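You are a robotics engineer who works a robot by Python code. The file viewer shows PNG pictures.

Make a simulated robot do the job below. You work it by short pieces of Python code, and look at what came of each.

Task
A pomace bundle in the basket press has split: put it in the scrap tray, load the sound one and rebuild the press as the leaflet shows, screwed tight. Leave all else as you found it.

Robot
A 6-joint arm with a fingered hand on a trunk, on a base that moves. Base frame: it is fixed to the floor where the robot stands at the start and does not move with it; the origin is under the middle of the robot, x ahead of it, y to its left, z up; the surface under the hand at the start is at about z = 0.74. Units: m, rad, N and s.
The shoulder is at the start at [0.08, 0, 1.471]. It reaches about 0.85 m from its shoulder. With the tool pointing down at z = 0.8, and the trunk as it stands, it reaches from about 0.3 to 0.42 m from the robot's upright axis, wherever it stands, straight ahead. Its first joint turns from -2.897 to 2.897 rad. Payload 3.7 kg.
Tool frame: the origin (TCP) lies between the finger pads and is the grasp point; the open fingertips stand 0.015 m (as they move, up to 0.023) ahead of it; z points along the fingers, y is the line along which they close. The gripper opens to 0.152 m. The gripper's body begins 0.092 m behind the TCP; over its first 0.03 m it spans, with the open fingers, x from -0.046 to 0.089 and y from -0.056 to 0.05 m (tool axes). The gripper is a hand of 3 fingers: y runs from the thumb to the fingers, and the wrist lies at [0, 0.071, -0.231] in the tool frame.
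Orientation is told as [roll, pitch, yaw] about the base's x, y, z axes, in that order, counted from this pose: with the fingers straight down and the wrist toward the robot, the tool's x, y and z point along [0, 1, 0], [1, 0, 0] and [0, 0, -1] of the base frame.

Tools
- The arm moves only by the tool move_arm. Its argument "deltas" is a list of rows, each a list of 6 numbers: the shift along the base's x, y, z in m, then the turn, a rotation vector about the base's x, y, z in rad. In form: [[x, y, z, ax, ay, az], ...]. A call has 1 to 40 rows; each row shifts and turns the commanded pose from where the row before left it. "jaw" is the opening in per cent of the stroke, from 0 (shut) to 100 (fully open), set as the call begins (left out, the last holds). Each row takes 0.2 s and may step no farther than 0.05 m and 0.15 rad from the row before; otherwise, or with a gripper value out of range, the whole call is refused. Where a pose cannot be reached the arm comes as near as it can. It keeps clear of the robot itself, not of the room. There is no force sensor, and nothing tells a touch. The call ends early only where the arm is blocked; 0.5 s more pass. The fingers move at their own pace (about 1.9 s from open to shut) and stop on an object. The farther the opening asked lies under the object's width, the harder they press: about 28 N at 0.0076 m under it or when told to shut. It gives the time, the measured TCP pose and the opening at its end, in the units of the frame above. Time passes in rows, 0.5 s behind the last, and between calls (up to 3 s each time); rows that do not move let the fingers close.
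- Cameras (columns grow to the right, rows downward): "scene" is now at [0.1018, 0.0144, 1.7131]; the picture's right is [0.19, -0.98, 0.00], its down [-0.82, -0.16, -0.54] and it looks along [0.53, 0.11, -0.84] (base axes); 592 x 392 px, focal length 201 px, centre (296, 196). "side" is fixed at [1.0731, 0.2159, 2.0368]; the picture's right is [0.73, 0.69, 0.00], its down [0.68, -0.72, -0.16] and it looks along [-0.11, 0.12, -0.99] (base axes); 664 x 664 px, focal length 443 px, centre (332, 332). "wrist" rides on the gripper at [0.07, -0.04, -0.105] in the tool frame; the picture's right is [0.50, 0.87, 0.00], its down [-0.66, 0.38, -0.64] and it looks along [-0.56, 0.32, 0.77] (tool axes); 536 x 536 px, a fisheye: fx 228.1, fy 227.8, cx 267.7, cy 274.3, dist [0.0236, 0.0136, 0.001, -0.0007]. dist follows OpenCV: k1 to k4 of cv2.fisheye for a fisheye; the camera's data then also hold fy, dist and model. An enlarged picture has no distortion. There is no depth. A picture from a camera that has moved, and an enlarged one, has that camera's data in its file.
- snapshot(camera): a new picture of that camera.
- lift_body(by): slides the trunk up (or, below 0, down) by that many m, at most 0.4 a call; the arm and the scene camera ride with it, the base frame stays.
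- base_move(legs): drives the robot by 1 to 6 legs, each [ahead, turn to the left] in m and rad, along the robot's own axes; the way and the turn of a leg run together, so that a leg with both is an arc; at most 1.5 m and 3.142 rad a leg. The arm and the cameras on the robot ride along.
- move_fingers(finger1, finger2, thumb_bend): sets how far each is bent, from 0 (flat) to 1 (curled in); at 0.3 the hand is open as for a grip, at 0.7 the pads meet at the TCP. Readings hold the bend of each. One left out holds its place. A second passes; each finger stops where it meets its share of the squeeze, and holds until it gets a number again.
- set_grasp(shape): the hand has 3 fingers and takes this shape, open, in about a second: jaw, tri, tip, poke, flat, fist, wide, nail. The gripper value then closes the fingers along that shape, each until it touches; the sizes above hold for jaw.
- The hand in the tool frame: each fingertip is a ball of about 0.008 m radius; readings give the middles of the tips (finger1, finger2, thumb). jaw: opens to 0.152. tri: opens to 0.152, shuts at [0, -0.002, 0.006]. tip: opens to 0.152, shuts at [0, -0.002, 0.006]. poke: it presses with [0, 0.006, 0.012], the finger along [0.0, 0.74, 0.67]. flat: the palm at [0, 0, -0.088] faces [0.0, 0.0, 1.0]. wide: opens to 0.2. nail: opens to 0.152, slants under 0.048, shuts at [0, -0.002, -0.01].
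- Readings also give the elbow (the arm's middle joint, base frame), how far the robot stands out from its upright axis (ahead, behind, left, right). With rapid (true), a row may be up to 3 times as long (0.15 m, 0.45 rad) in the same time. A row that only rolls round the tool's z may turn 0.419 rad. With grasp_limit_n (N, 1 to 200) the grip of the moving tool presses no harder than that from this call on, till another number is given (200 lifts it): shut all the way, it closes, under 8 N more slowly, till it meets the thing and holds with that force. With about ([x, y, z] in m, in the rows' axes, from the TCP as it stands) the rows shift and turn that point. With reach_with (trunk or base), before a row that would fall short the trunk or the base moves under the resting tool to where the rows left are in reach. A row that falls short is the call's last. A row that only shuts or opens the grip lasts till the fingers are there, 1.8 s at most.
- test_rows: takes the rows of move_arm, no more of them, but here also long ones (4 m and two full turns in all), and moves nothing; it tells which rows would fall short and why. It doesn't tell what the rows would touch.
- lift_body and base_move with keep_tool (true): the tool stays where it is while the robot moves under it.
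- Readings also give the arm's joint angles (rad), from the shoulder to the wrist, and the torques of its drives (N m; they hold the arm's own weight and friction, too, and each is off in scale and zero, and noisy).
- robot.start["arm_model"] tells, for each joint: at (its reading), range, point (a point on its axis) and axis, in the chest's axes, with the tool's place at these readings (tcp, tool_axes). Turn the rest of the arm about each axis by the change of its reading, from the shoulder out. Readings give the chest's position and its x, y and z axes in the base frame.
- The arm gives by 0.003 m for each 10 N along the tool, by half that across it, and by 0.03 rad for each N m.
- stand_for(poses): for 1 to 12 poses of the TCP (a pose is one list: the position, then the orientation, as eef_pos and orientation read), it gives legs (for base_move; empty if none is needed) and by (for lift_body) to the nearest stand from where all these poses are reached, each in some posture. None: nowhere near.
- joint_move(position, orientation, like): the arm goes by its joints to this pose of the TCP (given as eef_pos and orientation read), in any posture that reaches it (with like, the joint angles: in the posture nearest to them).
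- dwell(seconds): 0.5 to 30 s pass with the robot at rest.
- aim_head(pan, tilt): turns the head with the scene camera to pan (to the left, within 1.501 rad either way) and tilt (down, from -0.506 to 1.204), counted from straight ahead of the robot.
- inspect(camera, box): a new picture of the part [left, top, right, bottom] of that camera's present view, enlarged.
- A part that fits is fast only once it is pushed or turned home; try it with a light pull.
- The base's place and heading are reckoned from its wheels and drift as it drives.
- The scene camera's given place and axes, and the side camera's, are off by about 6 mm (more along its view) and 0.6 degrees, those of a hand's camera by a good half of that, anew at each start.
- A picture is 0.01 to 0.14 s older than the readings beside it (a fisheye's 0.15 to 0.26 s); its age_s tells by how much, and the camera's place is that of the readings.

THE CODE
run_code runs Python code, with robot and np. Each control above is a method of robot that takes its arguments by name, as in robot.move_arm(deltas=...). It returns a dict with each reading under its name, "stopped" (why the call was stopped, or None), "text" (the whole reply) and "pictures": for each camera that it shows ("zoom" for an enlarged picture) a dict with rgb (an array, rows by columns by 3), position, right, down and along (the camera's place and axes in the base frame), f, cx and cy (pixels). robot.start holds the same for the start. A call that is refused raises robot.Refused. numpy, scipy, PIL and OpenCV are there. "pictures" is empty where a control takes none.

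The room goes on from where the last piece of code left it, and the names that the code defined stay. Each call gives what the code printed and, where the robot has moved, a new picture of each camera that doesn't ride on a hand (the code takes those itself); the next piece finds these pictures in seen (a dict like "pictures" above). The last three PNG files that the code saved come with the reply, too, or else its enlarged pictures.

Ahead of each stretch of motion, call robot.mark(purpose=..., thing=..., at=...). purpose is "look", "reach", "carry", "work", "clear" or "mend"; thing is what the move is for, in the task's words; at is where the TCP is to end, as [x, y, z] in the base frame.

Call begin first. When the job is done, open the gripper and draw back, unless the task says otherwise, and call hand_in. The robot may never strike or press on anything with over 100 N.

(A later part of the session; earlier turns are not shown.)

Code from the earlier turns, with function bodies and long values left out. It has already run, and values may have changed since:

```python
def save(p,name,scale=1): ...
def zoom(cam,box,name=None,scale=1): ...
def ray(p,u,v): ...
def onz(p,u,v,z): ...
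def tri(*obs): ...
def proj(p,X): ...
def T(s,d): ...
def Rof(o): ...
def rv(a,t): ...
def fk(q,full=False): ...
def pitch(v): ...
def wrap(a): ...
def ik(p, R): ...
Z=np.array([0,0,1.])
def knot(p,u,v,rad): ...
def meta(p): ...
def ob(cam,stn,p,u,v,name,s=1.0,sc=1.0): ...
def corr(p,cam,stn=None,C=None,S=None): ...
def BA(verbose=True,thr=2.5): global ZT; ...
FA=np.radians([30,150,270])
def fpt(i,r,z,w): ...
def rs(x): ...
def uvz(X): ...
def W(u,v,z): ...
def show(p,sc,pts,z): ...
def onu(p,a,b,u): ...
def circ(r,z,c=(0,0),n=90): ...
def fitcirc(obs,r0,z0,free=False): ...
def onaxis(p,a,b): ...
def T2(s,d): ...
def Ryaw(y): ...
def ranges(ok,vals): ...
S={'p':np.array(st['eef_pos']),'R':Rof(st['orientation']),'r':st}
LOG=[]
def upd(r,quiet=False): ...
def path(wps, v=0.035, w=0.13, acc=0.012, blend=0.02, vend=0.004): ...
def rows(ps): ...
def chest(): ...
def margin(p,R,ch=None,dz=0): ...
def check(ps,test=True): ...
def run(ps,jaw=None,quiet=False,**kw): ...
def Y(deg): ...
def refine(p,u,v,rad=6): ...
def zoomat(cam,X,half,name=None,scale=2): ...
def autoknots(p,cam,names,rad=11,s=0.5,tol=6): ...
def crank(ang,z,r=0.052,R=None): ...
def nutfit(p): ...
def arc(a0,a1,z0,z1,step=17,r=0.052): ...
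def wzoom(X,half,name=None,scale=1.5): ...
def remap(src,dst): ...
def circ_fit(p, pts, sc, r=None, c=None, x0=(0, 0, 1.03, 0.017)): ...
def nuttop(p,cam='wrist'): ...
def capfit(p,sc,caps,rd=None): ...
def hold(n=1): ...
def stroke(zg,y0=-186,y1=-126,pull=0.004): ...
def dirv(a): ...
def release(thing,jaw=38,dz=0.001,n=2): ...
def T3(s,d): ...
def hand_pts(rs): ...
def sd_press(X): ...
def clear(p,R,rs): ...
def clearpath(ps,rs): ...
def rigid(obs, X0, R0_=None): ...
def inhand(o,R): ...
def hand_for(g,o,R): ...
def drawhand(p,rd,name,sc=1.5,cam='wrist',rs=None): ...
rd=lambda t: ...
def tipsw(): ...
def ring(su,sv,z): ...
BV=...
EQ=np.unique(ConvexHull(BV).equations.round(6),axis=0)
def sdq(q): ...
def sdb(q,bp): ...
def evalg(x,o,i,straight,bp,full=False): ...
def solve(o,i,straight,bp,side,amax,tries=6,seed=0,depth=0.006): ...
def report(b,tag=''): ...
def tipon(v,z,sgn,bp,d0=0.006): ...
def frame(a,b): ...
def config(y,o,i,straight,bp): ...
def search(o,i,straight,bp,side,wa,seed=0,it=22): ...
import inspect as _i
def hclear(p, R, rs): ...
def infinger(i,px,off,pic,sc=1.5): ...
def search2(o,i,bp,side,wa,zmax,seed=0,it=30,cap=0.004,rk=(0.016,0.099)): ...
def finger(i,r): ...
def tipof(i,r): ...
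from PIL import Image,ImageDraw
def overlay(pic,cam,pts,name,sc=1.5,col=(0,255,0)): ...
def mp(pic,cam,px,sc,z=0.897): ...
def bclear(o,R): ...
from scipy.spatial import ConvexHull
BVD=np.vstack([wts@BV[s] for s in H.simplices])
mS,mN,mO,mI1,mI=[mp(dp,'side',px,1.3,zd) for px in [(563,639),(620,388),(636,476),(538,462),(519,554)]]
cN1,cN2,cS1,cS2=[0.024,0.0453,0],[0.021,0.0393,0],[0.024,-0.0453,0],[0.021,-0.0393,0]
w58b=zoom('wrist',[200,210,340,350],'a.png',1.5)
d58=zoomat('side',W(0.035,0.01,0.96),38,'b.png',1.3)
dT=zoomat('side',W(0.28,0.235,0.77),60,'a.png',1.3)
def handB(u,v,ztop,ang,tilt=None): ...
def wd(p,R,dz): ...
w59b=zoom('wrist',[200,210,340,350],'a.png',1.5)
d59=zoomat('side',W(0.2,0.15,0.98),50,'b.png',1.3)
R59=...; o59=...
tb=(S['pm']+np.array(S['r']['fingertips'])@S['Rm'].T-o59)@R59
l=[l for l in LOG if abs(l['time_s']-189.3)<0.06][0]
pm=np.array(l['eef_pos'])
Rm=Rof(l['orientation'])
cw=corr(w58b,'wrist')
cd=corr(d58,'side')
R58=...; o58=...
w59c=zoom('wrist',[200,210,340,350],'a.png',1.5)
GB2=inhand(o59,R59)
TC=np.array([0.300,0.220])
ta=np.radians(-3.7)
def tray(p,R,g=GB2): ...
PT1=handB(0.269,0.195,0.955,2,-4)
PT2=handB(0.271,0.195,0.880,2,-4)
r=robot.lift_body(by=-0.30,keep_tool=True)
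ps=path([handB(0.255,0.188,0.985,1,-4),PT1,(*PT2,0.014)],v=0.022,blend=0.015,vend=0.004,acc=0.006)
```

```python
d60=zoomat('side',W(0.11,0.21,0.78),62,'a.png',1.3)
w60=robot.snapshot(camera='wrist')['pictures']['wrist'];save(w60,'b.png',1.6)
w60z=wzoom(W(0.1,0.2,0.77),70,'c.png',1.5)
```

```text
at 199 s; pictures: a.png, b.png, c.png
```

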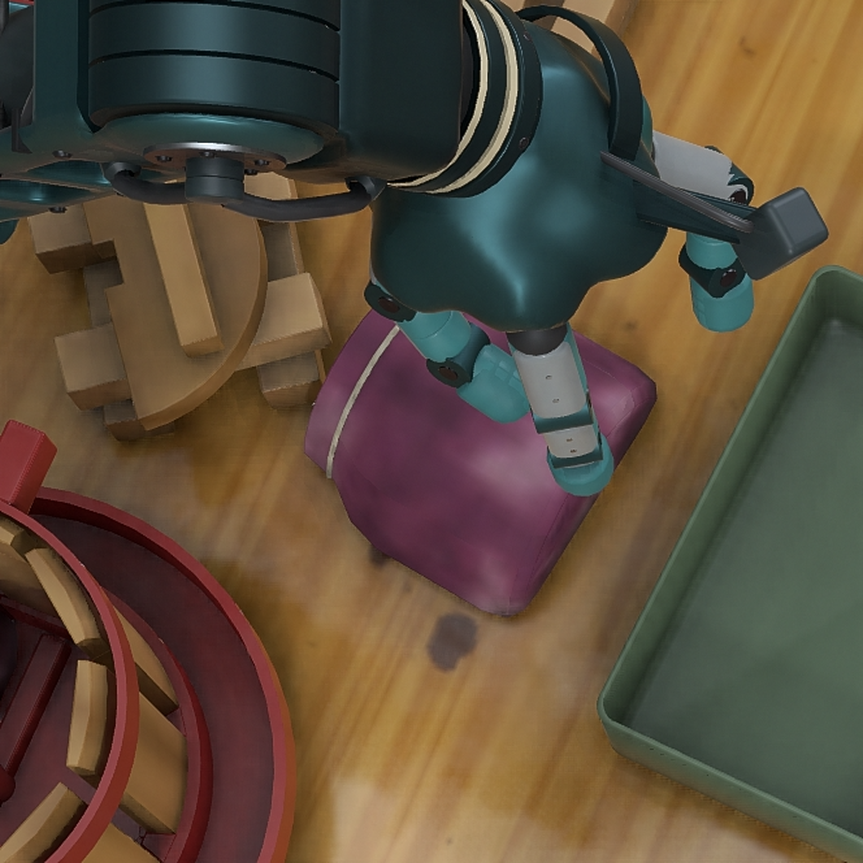

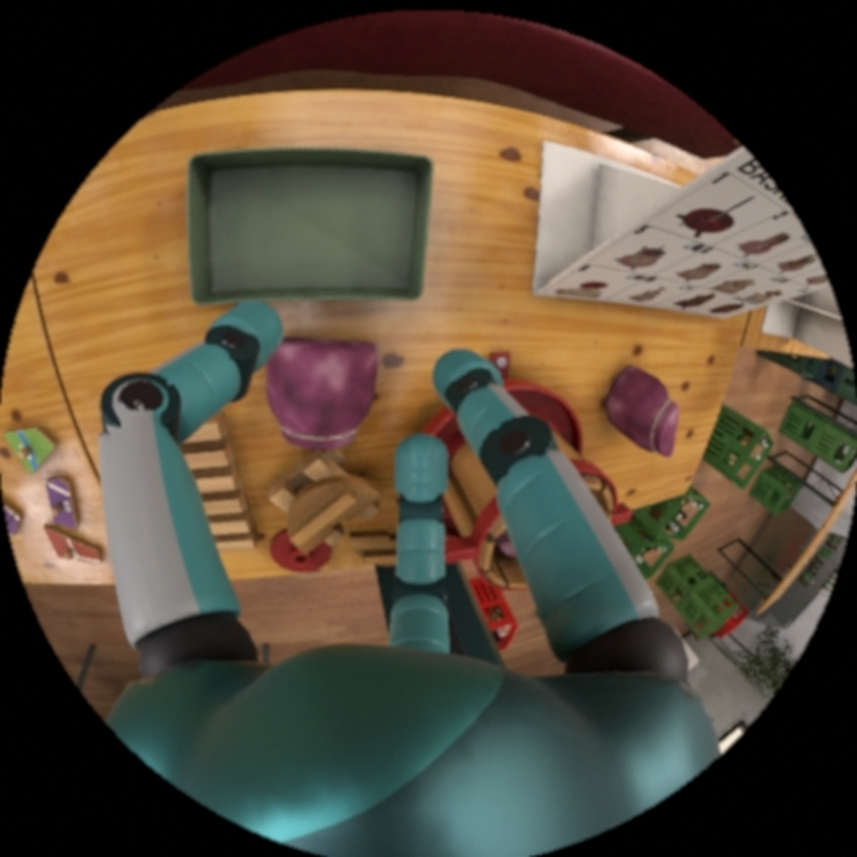

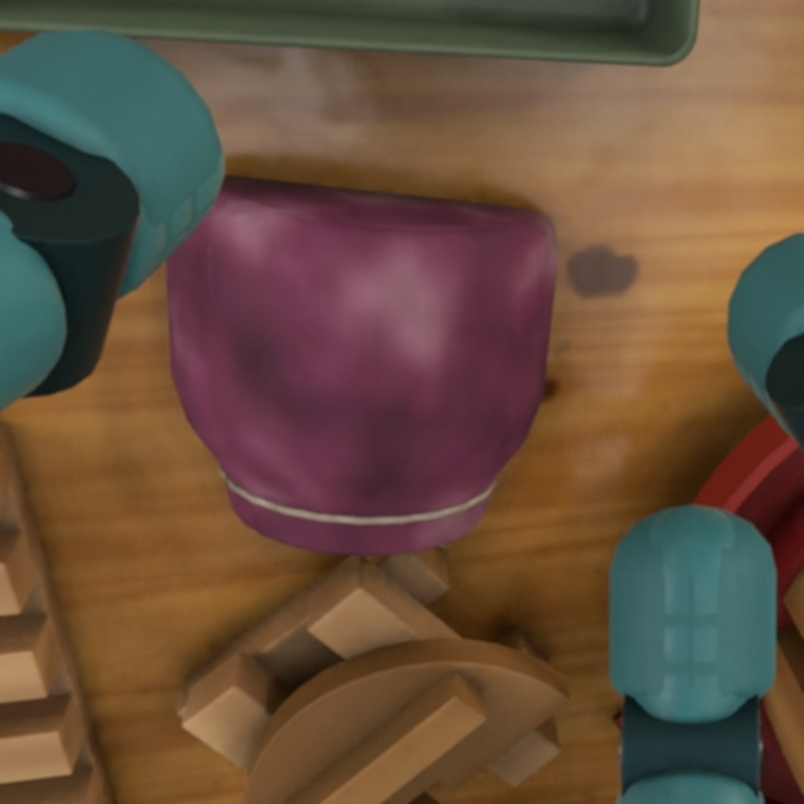

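```python
cd=corr(d60,'side');cw=corr(w60z,'wrist')
def T2b(w,d): X,e=tri((cw,w[0]/1.5,w[1]/1.5),(cd,d[0]/1.3,d[1]/1.3));return uvz(X).round(4),e
print('lower block end, top corners',T2b((362,585),(311,272)),T2b((308,628),(270,280)),T2b((420,638),(327,330)))
show(cd,1.3,[(311,272),(270,280),(327,330),(245,358)],0.792)
show(cw,1.5,[(362,585),(308,628),(350,660),(235,685),(182,715)],0.792)
print('bottom block');show(cd,1.3,[(263,390),(318,378),(292,175)],0.768);show(cw,1.5,[(410,555),(447,590)],0.768)
print('bundle');show(cd,1.3,[(510,614),(657,392),(350,525)],0.750);show(cw,1.5,[(552,218),(228,177),(545,400),(175,375)],0.750)
print('string ends');show(cd,1.3,[(329,478)],0.755);show(cw,1.5,[(496,483),(221,471)],0.755)
print('neck apex');show(cw,1.5,[(360,555)],0.787);show(cd,1.3,[(325,380)],0.787)
print('tray');show(cd,1.3,[(600,705),(822,268)],0.802)
s60=zoomat('scene',W(0.05,0.2,0.79),45,'a.png',1.6)
```

```text
lower block end, top corners (array([0.0453, 0.2424, 0.7965]), [0.0105, 0.0105]) (array([0.0041, 0.2595, 0.7436]), [0.0028, 0.0028]) (array([0.0758, 0.2131, 0.8637]), [0.0012, 0.0012])
(311, 272) [0.037  0.2529 0.792 ]
(270, 280) [0.0222 0.2431 0.792 ]
(327, 330) [0.0536 0.2317 0.792 ]
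(245, 358) [0.0262 0.2073 0.792 ]
(362, 585) [0.0504 0.2344 0.792 ]
(308, 628) [0.035  0.2549 0.792 ]
(350, 660) [0.0188 0.2427 0.792 ]
(235, 685) [0.0143 0.2831 0.792 ]
(182, 715) [0.0042 0.3028 0.792 ]
bottom block
(263, 390) [0.0311 0.2031 0.768 ]
(318, 378) [0.051  0.2169 0.768 ]
(292, 175) [0.0035 0.2976 0.768 ]
(410, 555) [0.0461 0.2178 0.768 ]
(447, 590) [0.0286 0.2058 0.768 ]
bundle
(510, 614) [0.1652 0.1546 0.75  ]
(657, 392) [0.1859 0.2709 0.75  ]
(350, 525) [0.0849 0.1655 0.75  ]
(552, 218) [0.1653 0.1562 0.75  ]
(228, 177) [0.1834 0.2592 0.75  ]
(545, 400) [0.0967 0.1623 0.75  ]
(175, 375) [0.1174 0.2883 0.75  ]
string ends
(329, 478) [0.0695 0.1804 0.755 ]
(496, 483) [0.0661 0.1832 0.755 ]
(221, 471) [0.0818 0.2794 0.755 ]
neck apex
(360, 555) [0.0598 0.2339 0.787 ]
(325, 380) [0.0601 0.2123 0.787 ]
tray
(600, 705) [0.2265 0.122  0.802 ]
(822, 268) [0.2405 0.332  0.802 ]
at 199 s; pictures: a.png
```

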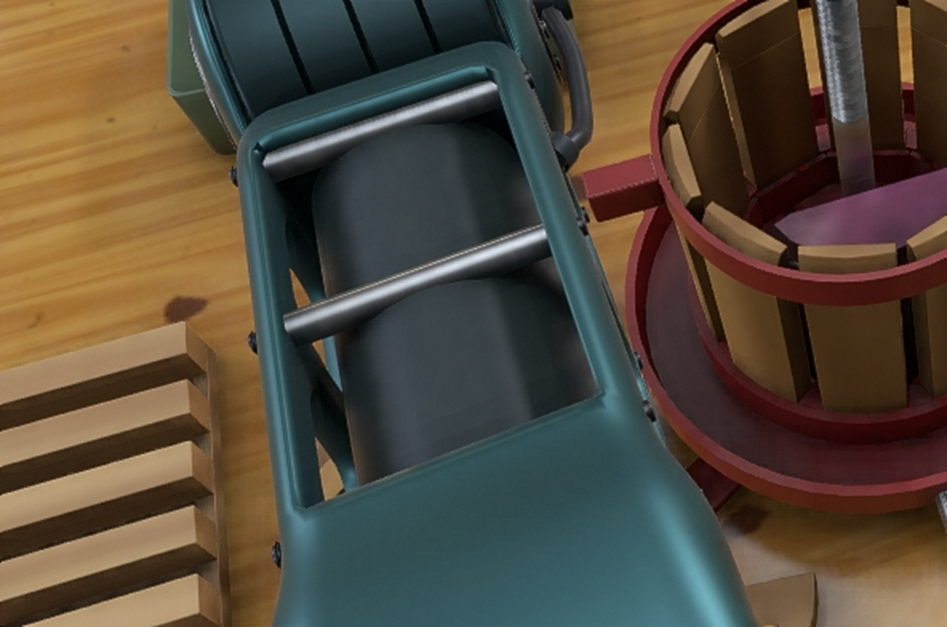

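```python
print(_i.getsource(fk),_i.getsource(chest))
cdT=corr(dT,'side')
def tl(px,z=0.802): q=uvz(onz(cdT,px[0]/1.3,px[1]/1.3,z));return ((q[:2]-TC)@np.array([[np.cos(ta),-np.sin(ta)],[np.sin(ta),np.cos(ta)]])).round(4)
im=zoom('side',[285,290,345,325]);
g=dT['rgb'].astype(float)
c=Image.fromarray(dT['rgb']).resize((863,863),Image.LANCZOS).crop((180,520,620,810)).resize((1320,870),Image.LANCZOS);c.save('a.png')
c=Image.fromarray(dT['rgb']).resize((863,863),Image.LANCZOS).crop((330,140,770,430)).resize((1320,870),Image.LANCZOS);c.save('b.png')
```

```text
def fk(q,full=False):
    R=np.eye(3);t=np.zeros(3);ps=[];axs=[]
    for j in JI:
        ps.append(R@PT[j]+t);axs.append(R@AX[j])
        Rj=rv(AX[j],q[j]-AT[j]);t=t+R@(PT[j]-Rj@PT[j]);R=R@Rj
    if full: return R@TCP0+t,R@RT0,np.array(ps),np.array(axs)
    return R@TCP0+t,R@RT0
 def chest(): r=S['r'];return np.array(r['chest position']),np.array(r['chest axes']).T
at 199 s; pictures: a.png, b.png
```

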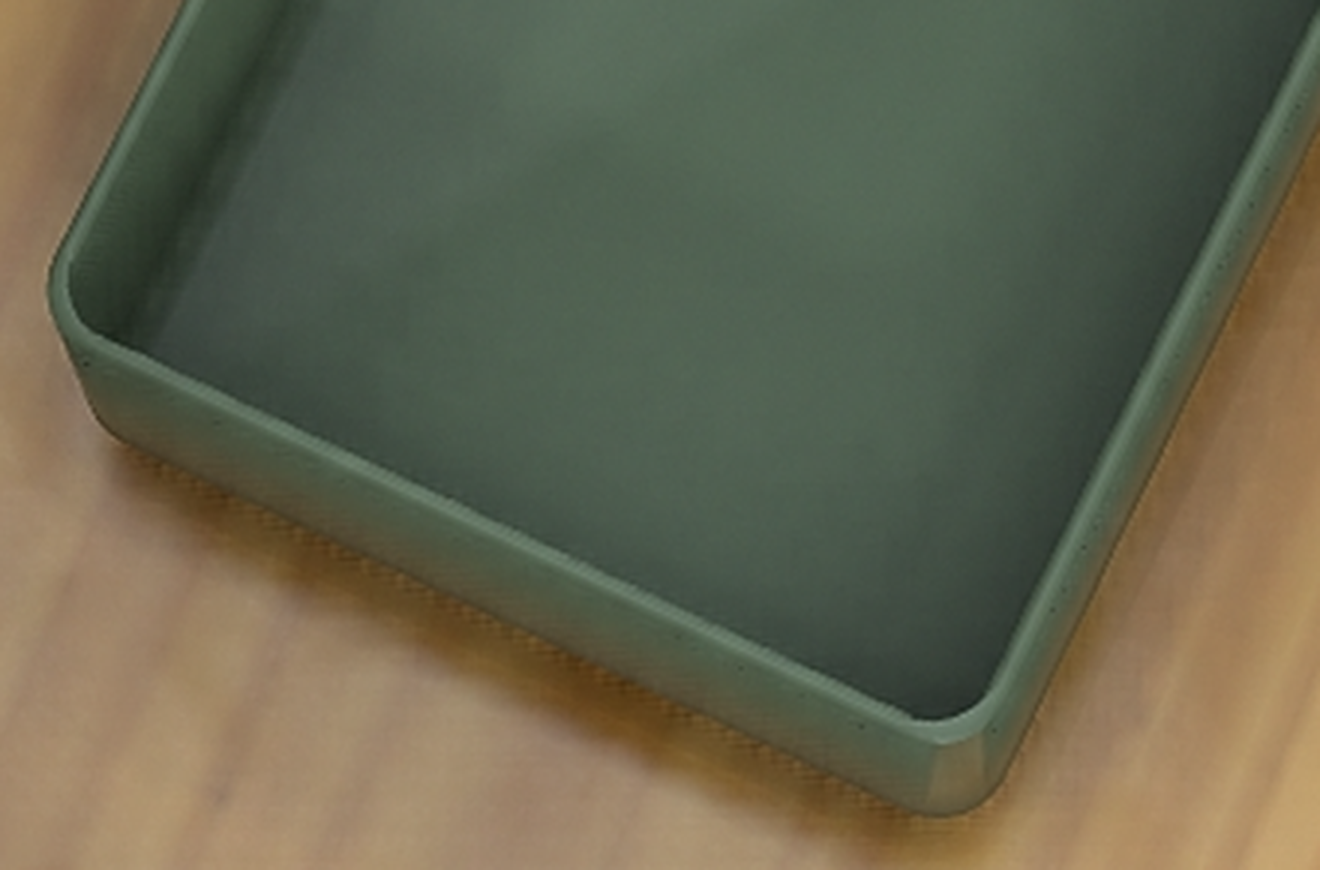

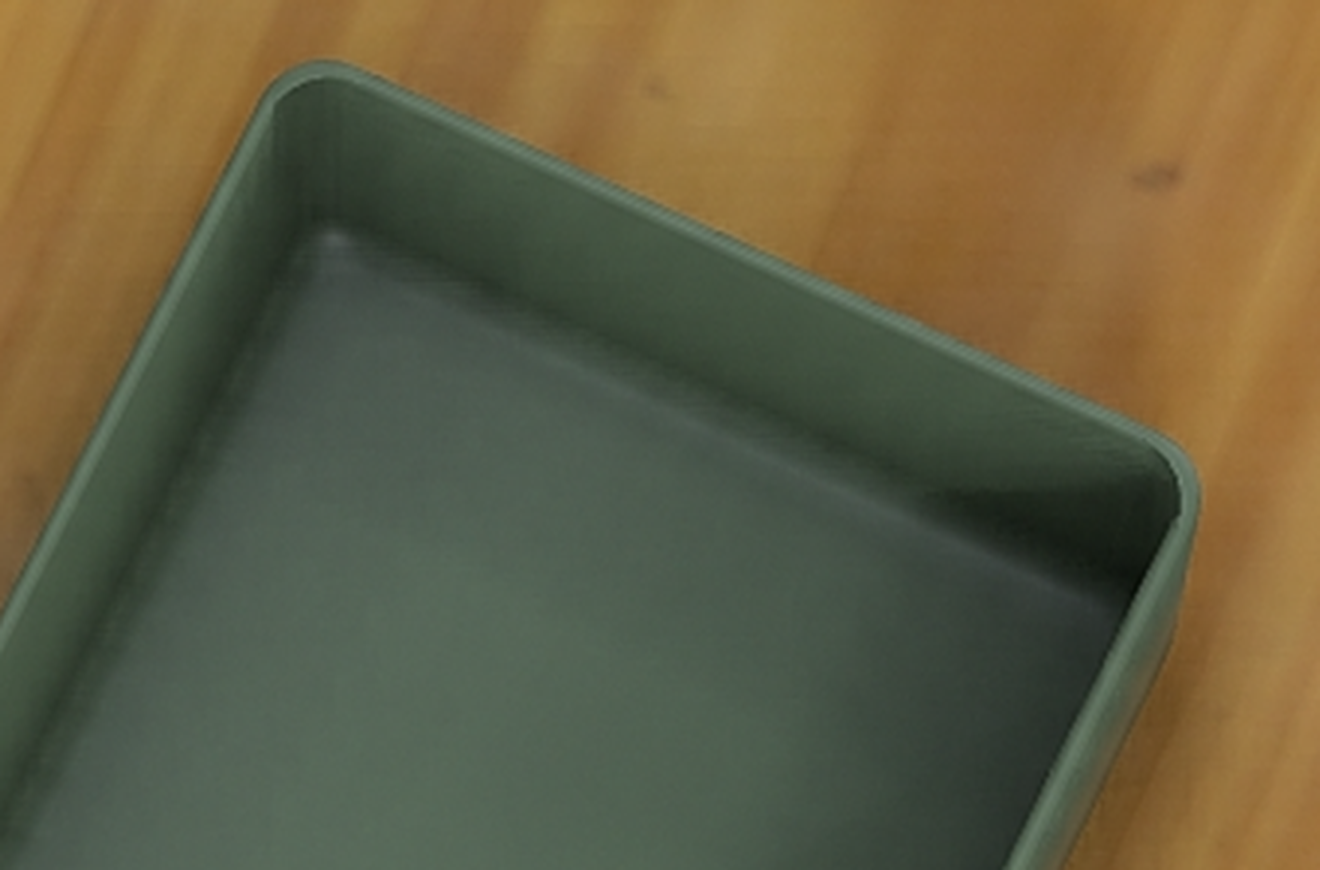

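```python
for px in [(72,265),(205,2),(110,342),(900,714),(995,685),(1315,25)]: print(tl((180+px[0]/3,520+px[1]/3)))
for px in [(272,105),(10,625),(355,84),(1150,447),(1178,520),(1008,862)]: print(tl((330+px[0]/3,140+px[1]/3)))
def armclear(p,R,dz=0):
    q,m=margin(p,R,dz=dz)
    if q is None: return None
    c,A=chest();_,_,pj,_=fk(q,True);P=np.array([uvz(c+[0,0,dz]+A@x) for x in pj]);sh_,el_,wr_=P[1],P[2],P[4]
    t=np.linspace(0,1,14)[:,None];pts=np.vstack([sh_+t*(el_-sh_),el_+t*(wr_-el_)]);rad=np.r_[np.full(13,0.055),0.06,0.06,np.full(12,0.042),0.05]
    return dict(m=round(float(m),2),cl=(sdq(pts)-rad[:,None]).min(0)[:3].round(3),el=el_.round(3),wr=wr_.round(3),q=q.round(2))
# the lying bundle: frame x = bundle's u (up), z = towards the neck
def lying(cu,cv,ang,zf):
    ax=dirv(ang);R=np.stack([Z,np.cross(-ax,Z),-ax],1);return W(cu,cv,zf)-0.0585*ax-0.012*Z,R
oL,RL=lying(0.1178,0.2232,-10,0.744)
def endgrip(lean,h=0.028,a=0.018,b=-0.016):
    lat=dirv(80);ax=dirv(-10)
    Tn=W(0.1178,0.2232,0.744+h)-(0.0585+0.006)*ax+a*lat;Tb=W(0.1178,0.2232,0.744+h)+(0.0585+0.006)*ax+b*lat
    L=np.linalg.norm(Tb-Tn);r=L/np.sqrt(3);l=(Tb-Tn)/L;t0,t2=tipof(0,r),tipof(2,r)
    R=rv(l,np.radians(lean))@frame(l,-Z)@frame(t0-t2,Z).T;return Tb-R@t0,R,r
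for lean in (8,12,16):
    p,R,r=endgrip(lean);g=(R.T@(oL-p),R.T@RL);P=hand_for(g,*lying(0.298,0.215,-93.7,0.748))
    print('lean',lean,'r',r,'tcp',uvz(p),'third',uvz(p+R@tipof(1,0.06)),'place',uvz(P[0]),'third',uvz(P[0]+P[1]@tipof(1,0.06)))
    for dz in (0,0.04,0.08): print('  ',dz,armclear(p,R,dz),'\n     ',armclear(*P,dz))
```

```text
[-0.0675 -0.1004]
[-0.0675 -0.0603]
[-0.0583 -0.1077]
[ 0.0586 -0.1078]
[ 0.0683 -0.0989]
[0.0681 0.0009]
[-0.0684  0.1008]
[-0.0683  0.0191]
[-0.0595  0.1084]
[0.0602 0.1083]
[0.068  0.1006]
[0.0676 0.0472]
lean 8 r 0.07702164198024697 tcp [0.1016 0.1888 0.7726] third [0.0771 0.1356 0.7583] place [0.262  0.2273 0.7766] third [0.2065 0.2458 0.7623]
   0 {'m': -0.15, 'cl': array([0.058, 0.006, 0.005]), 'el': array([-0.13 ,  0.114,  0.949]), 'wr': array([0.129, 0.102, 0.996]), 'q': array([ 0.5 ,  0.76,  0.  ,  1.13,  0.81, -2.16,  1.24])} 
      {'m': 0.54, 'cl': array([0.112, 0.077, 0.065]), 'el': array([-0.082,  0.161,  1.026]), 'wr': array([0.179, 0.19 , 1.   ]), 'q': array([ 0.34,  1.03,  0.  ,  0.58,  0.42, -0.93,  2.35])}
   0.04 {'m': -0.06, 'cl': array([0.058, 0.025, 0.024]), 'el': array([-0.134,  0.114,  0.984]), 'wr': array([0.129, 0.102, 0.996]), 'q': array([ 0.5 ,  0.74,  0.  ,  1.01,  0.76, -2.07,  1.13])} 
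      None
   0.08 {'m': 0.06, 'cl': array([0.058, 0.041, 0.044]), 'el': array([-0.133,  0.114,  1.026]), 'wr': array([0.129, 0.102, 0.996]), 'q': array([ 0.5 ,  0.75,  0.  ,  0.84,  0.71, -1.95,  1.01])} 
      None
lean 12 r 0.07702164198024697 tcp [0.1017 0.1888 0.7699] third [0.0776 0.1367 0.7515] place [0.2621 0.2273 0.7739] third [0.2076 0.2455 0.7555]
   0 {'m': -0.14, 'cl': array([ 0.047, -0.003, -0.001]), 'el': array([-0.137,  0.107,  0.942]), 'wr': array([0.123, 0.088, 0.988]), 'q': array([ 0.53,  0.73,  0.  ,  1.15,  0.87, -2.15,  1.21])} 
      {'m': 0.63, 'cl': array([0.121, 0.067, 0.048]), 'el': array([-0.097,  0.162,  0.998]), 'wr': array([0.165, 0.195, 0.992]), 'q': array([ 0.33,  0.93,  0.  ,  0.75,  0.38, -0.94,  2.37])}
   0.04 {'m': -0.05, 'cl': array([0.047, 0.015, 0.017]), 'el': array([-0.14 ,  0.107,  0.978]), 'wr': array([0.123, 0.088, 0.988]), 'q': array([ 0.53,  0.72,  0.  ,  1.03,  0.81, -2.05,  1.09])} 
      {'m': 0.49, 'cl': array([0.121, 0.092, 0.074]), 'el': array([-0.091,  0.163,  1.048]), 'wr': array([0.165, 0.195, 0.992]), 'q': array([ 0.33,  0.97,  0.  ,  0.52,  0.44, -0.77,  2.27])}
   0.08 {'m': 0.07, 'cl': array([0.047, 0.03 , 0.034]), 'el': array([-0.139,  0.107,  1.02 ]), 'wr': array([0.123, 0.088, 0.988]), 'q': array([ 0.53,  0.72,  0.  ,  0.86,  0.76, -1.94,  0.97])} 
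      None
lean 16 r 0.07702164198024697 tcp [0.1018 0.1891 0.7672] third [0.0783 0.1382 0.7448] place [0.2623 0.2272 0.7712] third [0.2092 0.2449 0.7488]
   0 {'m': -0.12, 'cl': array([ 0.036, -0.013, -0.01 ]), 'el': array([-0.143,  0.101,  0.936]), 'wr': array([0.117, 0.075, 0.979]), 'q': array([ 0.56,  0.71,  0.  ,  1.16,  0.92, -2.13,  1.17])} 
      {'m': 0.63, 'cl': array([0.128, 0.064, 0.039]), 'el': array([-0.111,  0.164,  0.977]), 'wr': array([0.151, 0.2  , 0.983]), 'q': array([ 0.32,  0.86,  0.  ,  0.87,  0.34, -0.92,  2.37])}
   0.04 {'m': -0.03, 'cl': array([0.036, 0.006, 0.01 ]), 'el': array([-0.146,  0.101,  0.973]), 'wr': array([0.117, 0.075, 0.979]), 'q': array([ 0.56,  0.69,  0.  ,  1.03,  0.86, -2.04,  1.05])} 
      {'m': 0.65, 'cl': array([0.128, 0.082, 0.059]), 'el': array([-0.108,  0.164,  1.021]), 'wr': array([0.151, 0.2  , 0.983]), 'q': array([ 0.32,  0.87,  0.  ,  0.69,  0.4 , -0.77,  2.29])}
   0.08 {'m': 0.08, 'cl': array([0.036, 0.019, 0.022]), 'el': array([-0.144,  0.101,  1.015]), 'wr': array([0.117, 0.075, 0.979]), 'q': array([ 0.56,  0.7 ,  0.  ,  0.86,  0.8 , -1.93,  0.92])} 
      None
at 199 s; pictures: none, as the robot has not moved
```

```python
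Hh=ConvexHull(BV);m0=BV.mean(0);vols=np.array([abs(np.linalg.det(BV[s]-m0))/6 for s in Hh.simplices]);COM=(vols[:,None]*np.array([(BV[s].sum(0)+m0)/4 for s in Hh.simplices])).sum(0)/vols.sum();print('com',COM,vols.sum())
LB=dict(u=0.1178,v=0.2232,ang=-10.)
def endgrip(lean,hn=0.0275,hb=0.037,a=0.020,d=0.006):
    lat=dirv(LB['ang']+90);ax=dirv(LB['ang']);c=W(LB['u'],LB['v'],0.744);f=(-COM[2]+d)/(0.117+2*d);b=a-a/f
    Tn=c+hn*Z-(0.0585+d)*ax+a*lat;Tb=c+hb*Z+(0.0585+d)*ax+b*lat
    L=np.linalg.norm(Tb-Tn);r=L/np.sqrt(3);l=(Tb-Tn)/L;t0,t2=tipof(0,r),tipof(2,r)
    R=rv(l,np.radians(lean))@frame(l,-Z)@frame(t0-t2,Z).T;return Tb-R@t0,R,r
for lean in (5,7):
    p,R,r=endgrip(lean);g=(R.T@(oL-p),R.T@RL);P=hand_for(g,*lying(0.298,0.215,-93.7,0.748))
    print('lean',lean,'r',r,'tcp',uvz(p),'third',uvz(p+R@tipof(1,0.06)),'place',uvz(P[0]),'third',uvz(P[0]+P[1]@tipof(1,0.06)))
    for dz in (0.1,0.115,0.13): print('  ',dz,wd(p,R,dz),[round(margin(p+h*Z,R,dz=dz)[1],2) for h in (0,0.02,0.04,0.06)],armclear(p,R,dz))
    for dz in (0,-0.02,-0.04): print('  ',dz,wd(*P,dz),armclear(*P,dz))
```

```text
com [ 0.034   0.     -0.0629] 0.0004944314659599998
lean 5 r 0.07774601331993328 tcp [0.1005 0.1893 0.7788] third [0.0751 0.1358 0.7677] place [0.2624 0.2284 0.7828] third [0.2064 0.2478 0.7717]
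   0.1 (np.float64(0.507), np.float64(0.756)) [np.float64(0.11), np.float64(0.04), np.float64(-0.02), np.float64(-0.07)] {'m': 0.11, 'cl': array([0.071, 0.055, 0.052]), 'el': array([-0.146,  0.123,  1.031]), 'wr': array([0.117, 0.12 , 1.009]), 'q': array([ 0.47,  0.69,  0.  ,  0.93,  0.64, -1.9 ,  1.05])}
   0.115 (np.float64(0.507), np.float64(0.767)) [np.float64(0.16), np.float64(0.09), np.float64(0.03), np.float64(-0.03)] {'m': 0.16, 'cl': array([0.071, 0.06 , 0.059]), 'el': array([-0.144,  0.123,  1.048]), 'wr': array([0.117, 0.12 , 1.009]), 'q': array([ 0.47,  0.7 ,  0.  ,  0.86,  0.63, -1.85,  1.01])}
   0.13 (np.float64(0.507), np.float64(0.778)) [np.float64(0.22), np.float64(0.14), np.float64(0.07), np.float64(0.01)] {'m': 0.22, 'cl': array([0.072, 0.064, 0.065]), 'el': array([-0.141,  0.123,  1.067]), 'wr': array([0.117, 0.12 , 1.009]), 'q': array([ 0.47,  0.71,  0.  ,  0.77,  0.62, -1.79,  0.97])}
   0 (np.float64(0.591), np.float64(0.747)) None
   -0.02 (np.float64(0.591), np.float64(0.735)) {'m': 0.26, 'cl': array([0.119, 0.107, 0.098]), 'el': array([-0.061,  0.17 ,  1.065]), 'wr': array([0.195, 0.205, 1.013]), 'q': array([ 0.32,  1.21,  0.  ,  0.3 ,  0.35, -0.9 ,  2.4 ])}
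   -0.04 (np.float64(0.591), np.float64(0.723)) {'m': 0.45, 'cl': array([0.114, 0.08 , 0.07 ]), 'el': array([-0.066,  0.169,  1.029]), 'wr': array([0.195, 0.205, 1.013]), 'q': array([ 0.32,  1.16,  0.  ,  0.48,  0.32, -1.03,  2.45])}
lean 7 r 0.07774601331993328 tcp [0.1006 0.1892 0.7775] third [0.0755 0.136  0.7642] place [0.2623 0.2284 0.7815] third [0.2067 0.2475 0.7682]
   0.1 (np.float64(0.504), np.float64(0.756)) [np.float64(0.11), np.float64(0.05), np.float64(-0.01), np.float64(-0.06)] {'m': 0.11, 'cl': array([0.066, 0.049, 0.048]), 'el': array([-0.15 ,  0.119,  1.028]), 'wr': array([0.113, 0.113, 1.006]), 'q': array([ 0.48,  0.67,  0.  ,  0.95,  0.67, -1.9 ,  1.03])}
   0.115 (np.float64(0.504), np.float64(0.767)) [np.float64(0.16), np.float64(0.09), np.float64(0.03), np.float64(-0.02)] {'m': 0.16, 'cl': array([0.066, 0.054, 0.055]), 'el': array([-0.148,  0.119,  1.045]), 'wr': array([0.113, 0.113, 1.006]), 'q': array([ 0.48,  0.68,  0.  ,  0.87,  0.65, -1.85,  0.99])}
   0.13 (np.float64(0.504), np.float64(0.779)) [np.float64(0.22), np.float64(0.14), np.float64(0.08), np.float64(0.02)] {'m': 0.22, 'cl': array([0.066, 0.058, 0.059]), 'el': array([-0.144,  0.119,  1.064]), 'wr': array([0.113, 0.113, 1.006]), 'q': array([ 0.48,  0.7 ,  0.  ,  0.79,  0.64, -1.79,  0.94])}
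   0 (np.float64(0.584), np.float64(0.743)) {'m': 0.33, 'cl': array([0.121, 0.106, 0.095]), 'el': array([-0.069,  0.171,  1.061]), 'wr': array([0.188, 0.207, 1.01 ]), 'q': array([ 0.32,  1.14,  0.  ,  0.37,  0.34, -0.87,  2.39])}
   -0.02 (np.float64(0.584), np.float64(0.731)) {'m': 0.49, 'cl': array([0.118, 0.083, 0.074]), 'el': array([-0.073,  0.17 ,  1.029]), 'wr': array([0.188, 0.207, 1.01 ]), 'q': array([ 0.32,  1.1 ,  0.  ,  0.53,  0.31, -0.98,  2.44])}
   -0.04 (np.float64(0.584), np.float64(0.719)) {'m': 0.53, 'cl': array([0.118, 0.068, 0.058]), 'el': array([-0.074,  0.17 ,  1.008]), 'wr': array([0.188, 0.207, 1.01 ]), 'q': array([ 0.32,  1.09,  0.  ,  0.62,  0.29, -1.06,  2.47])}
at 199 s; pictures: none, as the robot has not moved
```

```python
pE,RE,rE=endgrip(7)
# the thumb is to stand close to the neck face, finger 1 takes the whole opening
dth=RE@np.array([np.cos(FA[2]),np.sin(FA[2]),0]);pE2=pE-dth*(0.084-rE-0.003)
robot.mark(purpose='mend',thing='split pomace bundle',at=list(map(float,pE2)))
r=robot.move_fingers(finger1=0.28,finger2=0.42,thumb_bend=0.3);upd(r,True)
r=robot.lift_body(by=0.15,keep_tool=True);upd(r);print(r['fingertips'])
Rmid=rv(Z,np.radians(-24))@RE
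ps=path([(W(0.135,0.18,0.89),Rmid),(pE2+0.05*Z,RE)],v=0.035,blend=0.025)
check(ps,False)
for p,R in ps: print(uvz(p),hclear(p,R,[0.088,0.062,0.084]).min(0).round(3),armclear(p,R)['cl'],[uvz(p+R@tipof(i,r_))[2] for i,r_ in enumerate([0.088,0.062,0.084])])
```

```text
t 202.7 stop None uvz [0.2153 0.1725 1.0313] err [-0.0002 -0.0002 -0.001 ] [ 0.003   0.004  -0.0026] w 0.1328 bend [0.28, 0.42, 0.32] chest 1.3191 
 q [0.375, 0.939, 0.0, 1.213, 0.34, -1.628, 2.154] tq [0.81, 20.42, -0.11, 6.98, 0.25, 0.29, -0.21]
[[0.0752, 0.0436, 0.0044], [-0.0529, 0.0313, 0.0056], [0.0001, -0.0845, 0.0057]]
11 rows; margins [0.36 0.34 0.31 0.27 0.24 0.21 0.18 0.14 0.12 0.11 0.1 ]
[0.2106 0.1731 1.0235] [0.203 0.154 0.153 0.227] [0.147 0.171 0.173] [np.float64(1.0435486055071368), np.float64(1.0079149226776791), np.float64(1.0064667921643249)]
[0.2008 0.174  1.0061] [0.193 0.138 0.137 0.211] [0.14  0.159 0.161] [np.float64(1.024019586658082), np.float64(0.9911151522146927), np.float64(0.9900449755506184)]
[0.1866 0.1753 0.9812] [0.179 0.119 0.116 0.19 ] [0.133 0.146 0.148] [np.float64(0.9961347940569829), np.float64(0.9669424899205792), np.float64(0.9668452766887133)]
[0.172  0.1766 0.9553] [0.165 0.099 0.096 0.168] [0.125 0.135 0.137] [np.float64(0.9672128928850903), np.float64(0.9415929204304297), np.float64(0.9430319059698103)]
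[0.1573 0.178  0.9294] [0.152 0.082 0.078 0.148] [0.111 0.127 0.13 ] [np.float64(0.938393595848182), np.float64(0.9159989520365875), np.float64(0.919484964134316)]
[0.1428 0.1793 0.9037] [0.14  0.068 0.064 0.129] [0.096 0.122 0.125] [np.float64(0.9098741855779796), np.float64(0.8902673246050327), np.float64(0.8962334701968933)]
[0.1304 0.181  0.8812] [0.132 0.057 0.053 0.114] [0.085 0.12  0.123] [np.float64(0.8859942819032945), np.float64(0.8676794483018228), np.float64(0.8751184987095721)]
[0.1204 0.1829 0.8621] [0.126 0.051 0.047 0.105] [0.079 0.115 0.118] [np.float64(0.8668528437303719), np.float64(0.8485903989277175), np.float64(0.8561011349276273)]
[0.1113 0.1847 0.8445] [0.122 0.047 0.045 0.098] [0.075 0.106 0.108] [np.float64(0.8492492356776759), np.float64(0.8309867908750214), np.float64(0.8384975268749313)]
[0.1052 0.186  0.8328] [0.119 0.044 0.047 0.094] [0.073 0.099 0.101] [np.float64(0.837582135146636), np.float64(0.8193196903439817), np.float64(0.8268304263438915)]
[0.1024 0.1865 0.8275] [0.118 0.043 0.049 0.092] [0.072 0.096 0.098] [np.float64(0.8322507681993909), np.float64(0.8139883233967373), np.float64(0.8214990593966474)]
at 203 s; pictures: scene, side
```

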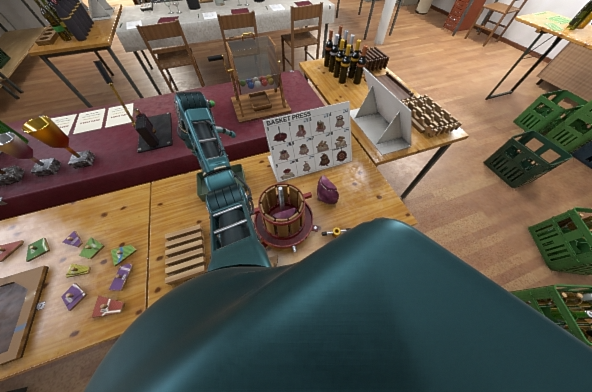

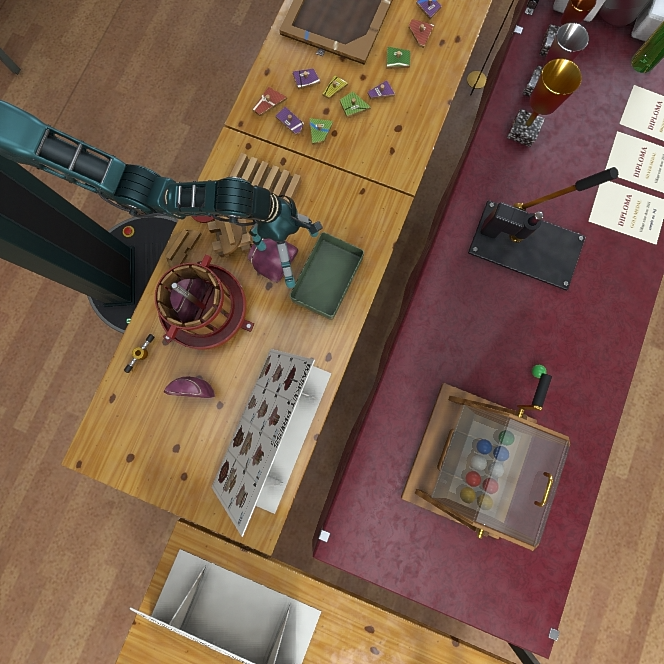

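```python
run(ps);print(tipsw())
w62=robot.snapshot(camera='wrist')['pictures']['wrist'];save(w62,'a.png',1.6)
w62z=wzoom(W(0.07,0.24,0.78),80,'b.png',1.5)
d62=zoomat('side',W(0.11,0.22,0.78),42,'c.png',1.3)
```

```text
t 205.2 stop None uvz [0.1012 0.1856 0.8265] err [-0.0008 -0.0014 -0.001 ] [-0.0045  0.0022  0.0001] w 0.1328 bend [0.28, 0.42, 0.32] chest 1.319 
 q [0.485, 0.686, 0.0, 0.939, 0.663, -1.908, 1.031] tq [0.55, 17.5, 0.04, 5.3, 0.61, -0.29, -0.13]
[[0.1878 0.1915 0.8324]
 [0.0759 0.1307 0.8138]
 [0.0545 0.256  0.8208]]
at 205 s; pictures: scene, side, a.png, b.png, c.png
```

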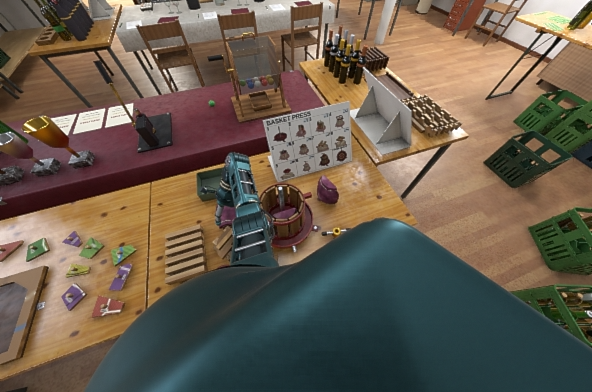

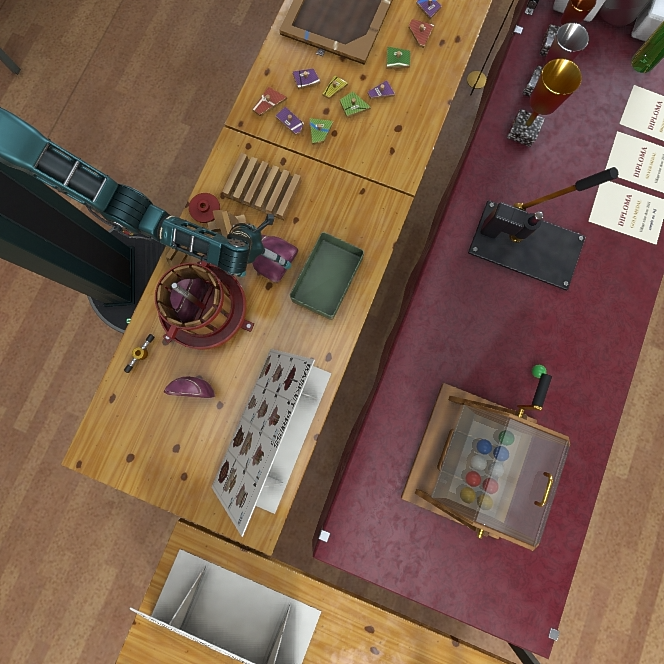

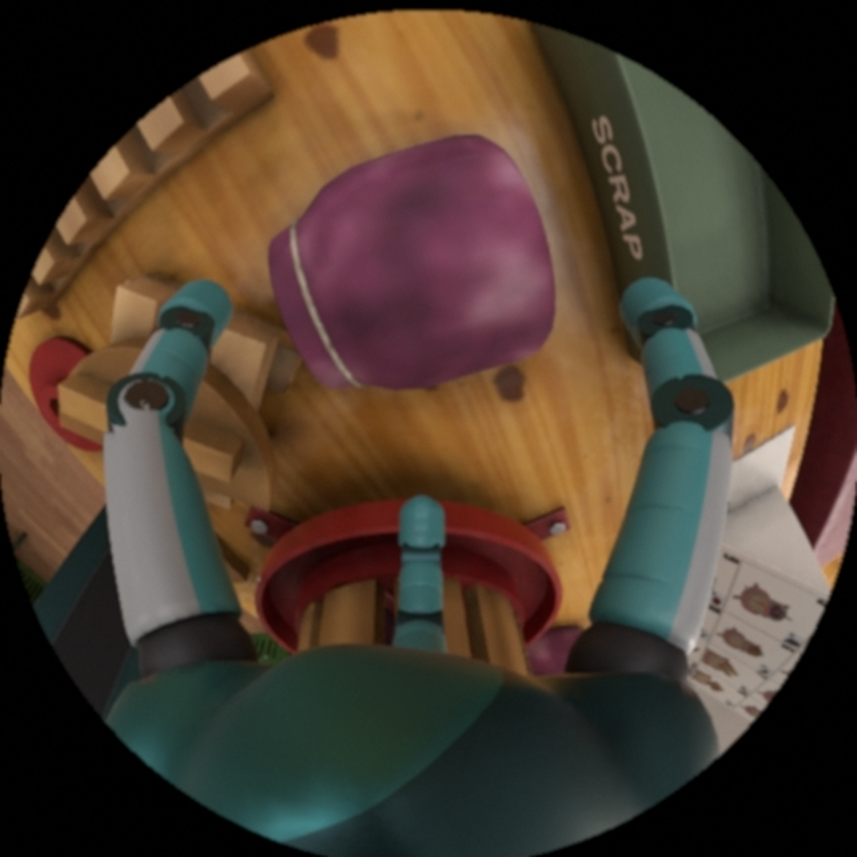

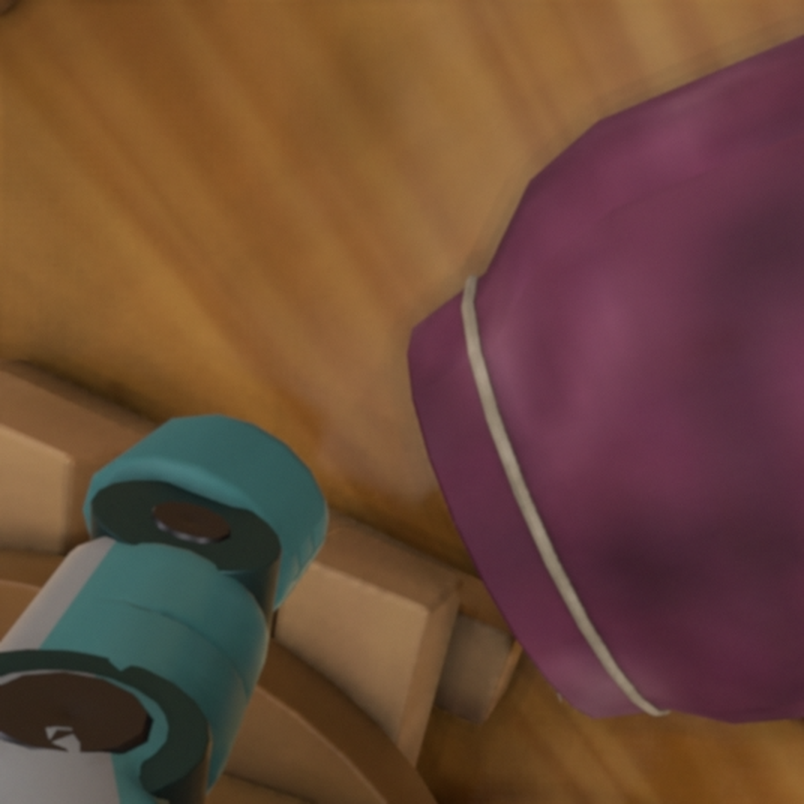

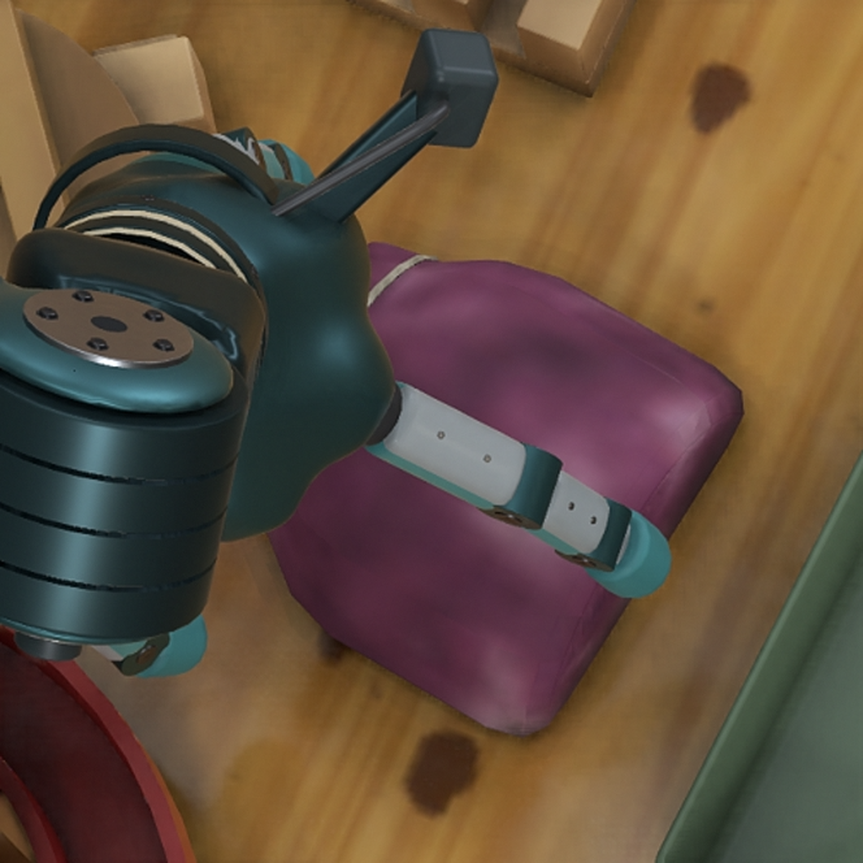

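```python
pts=[oL+RL@b for b in BV if b[2]>-0.001 or b[2]<-0.116]
overlay(w62z,'wrist',pts+[pE2+RE@tipof(2,0.0845)]+[W(0.052,0.233,0.792),W(0.036,0.254,0.792)],'a.png',1.5)
overlay(d62,'side',[oL+RL@b for b in BV],'b.png',1.3)
overlay(w62,'wrist',[oL+RL@b for b in BV],'c.png',1.6)
show(corr(w62z,'wrist'),1.5,[(430,610),(325,565)],0.792);print(uvz(pE2+RE@tipof(2,0.0845)),uvz(pE2+RE@tipof(0,0.087)))
```

```text
(430, 610) [0.0496 0.2319 0.792 ]
(325, 565) [0.0383 0.2471 0.792 ]
[0.0558 0.257  0.7715] [0.1893 0.1927 0.7821]
at 205 s; pictures: a.png, b.png, c.png
```

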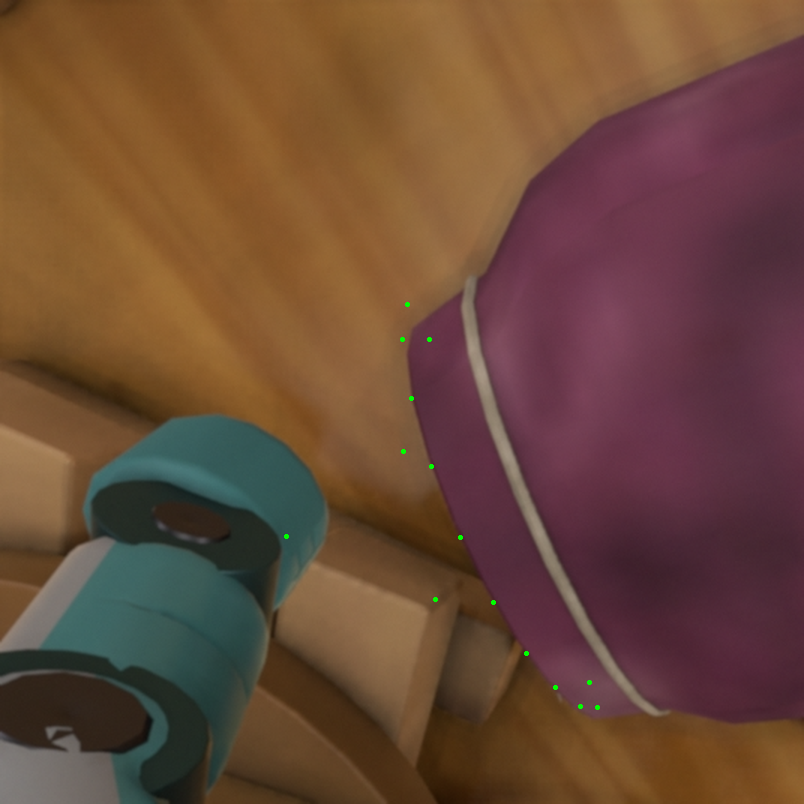

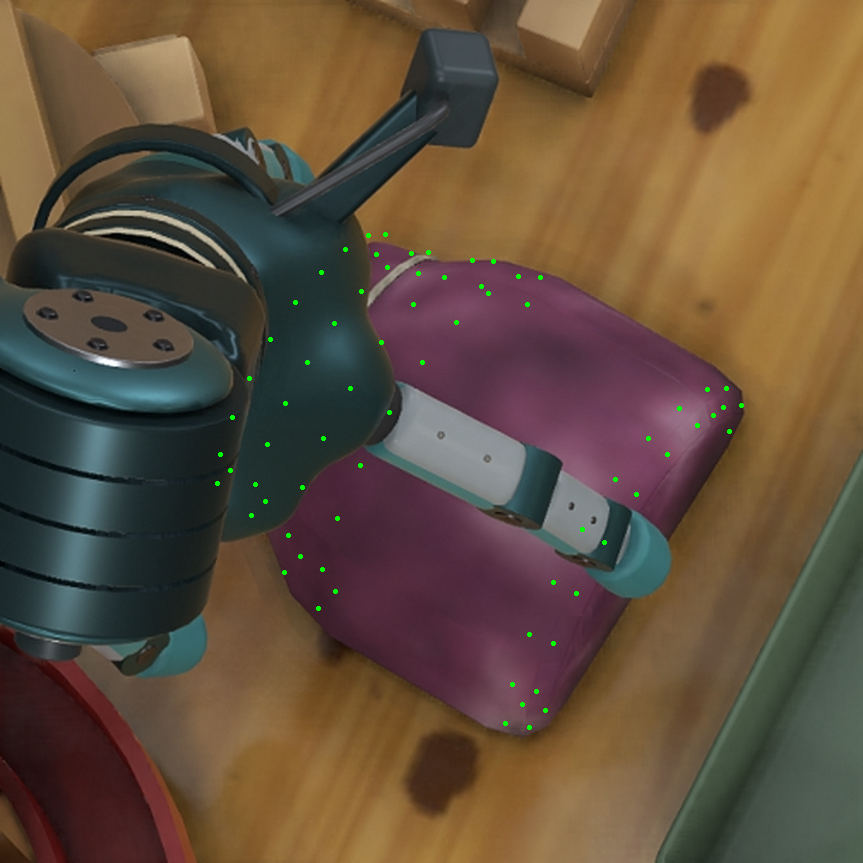

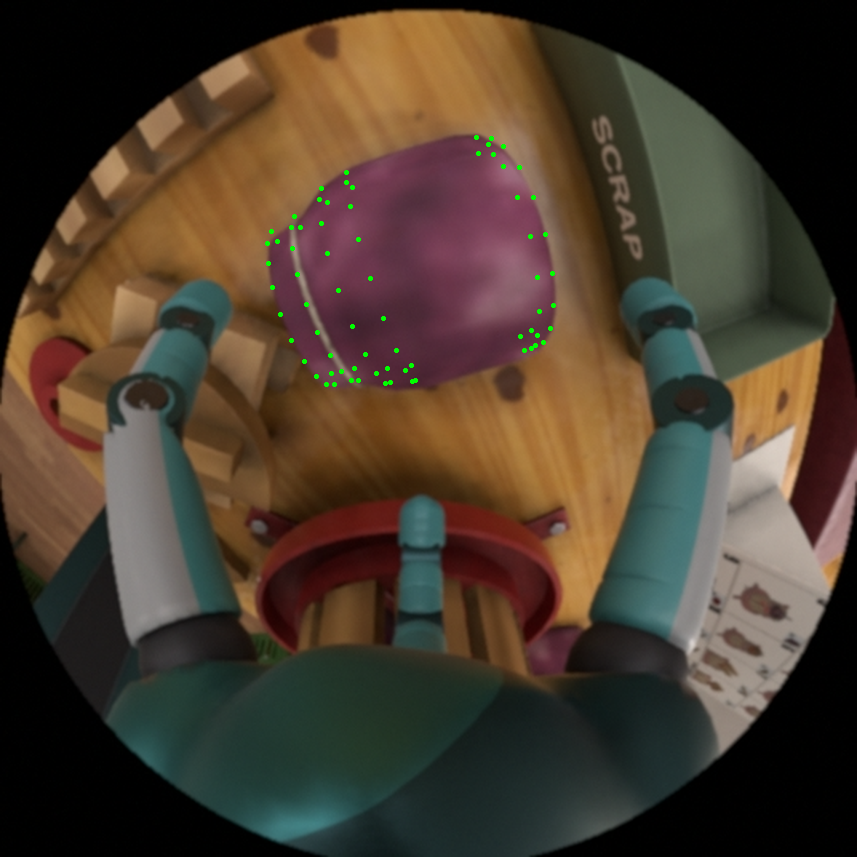

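```python
LB['v']=0.2215;oL,RL=lying(LB['u'],LB['v'],LB['ang'],0.744)
pE,RE,rE=endgrip(7,a=0.0165);dth=RE@np.array([np.cos(FA[2]),np.sin(FA[2]),0]);pE2=pE-dth*(0.0845-rE-0.0035)
print(rE,uvz(pE2+RE@tipof(2,0.0845)),uvz(pE2+RE@tipof(0,0.087)),uvz(pE2+RE@tipof(1,0.0615)))
robot.mark(purpose='mend',thing='split pomace bundle',at=list(map(float,pE2)))
ps=path([(pE2+0.028*Z,RE,0.016),(pE2+0.0005*Z,RE,0.010)],v=0.02,blend=0.006);check(ps,False)
run(ps);print(tipsw())
w63z=wzoom(W(0.07,0.24,0.78),80,'a.png',1.5)
if np.linalg.norm(S['pm']-S['p'])<0.003:
    r=robot.move_fingers(finger1=0.42,thumb_bend=0.42);upd(r);print(r['fingertips']);print(tipsw())
    w64=robot.snapshot(camera='wrist')['pictures']['wrist'];save(w64,'b.png',1.6)
    d64=zoomat('side',W(0.11,0.22,0.78),42,'c.png',1.3)
```

```text
0.07678007375261962 [0.055  0.2518 0.7715] [0.1914 0.1939 0.7823] [0.0818 0.1279 0.7641]
5 rows; margins [0.13 0.18 0.21 0.26 0.3 ]
t 207.3 stop None uvz [0.1037 0.1836 0.7773] err [-0.0012 -0.0005 -0.0007] [-0.0049  0.0043 -0.0054] w 0.1326 bend [0.28, 0.42, 0.32] chest 1.319 
 q [0.487, 0.796, 0.0, 0.52, 0.609, -1.686, 0.808] tq [0.87, 17.73, -0.28, 5.46, 0.65, -0.3, -0.25]
[[0.19   0.1932 0.7831]
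 [0.0808 0.1277 0.7646]
 [0.0542 0.252  0.7717]]
t 209.2 stop None uvz [0.1028 0.1851 0.7763] err [-0.0026  0.0006 -0.0017] [-0.0114  0.0071 -0.0074] w 0.1205 bend [0.35, 0.42, 0.35] chest 1.3197 
 q [0.485, 0.791, 0.0, 0.532, 0.607, -1.695, 0.819] tq [0.53, 20.2, -0.1, 6.91, 1.24, -0.5, -0.35]
[[0.0659, 0.0377, 0.0055], [-0.0529, 0.0313, 0.0056], [-0.0001, -0.0813, 0.004]]
[[0.1784 0.1939 0.7793]
 [0.0797 0.1292 0.764 ]
 [0.0549 0.2508 0.7722]]
at 209 s; pictures: scene, side, a.png, b.png, c.png
```

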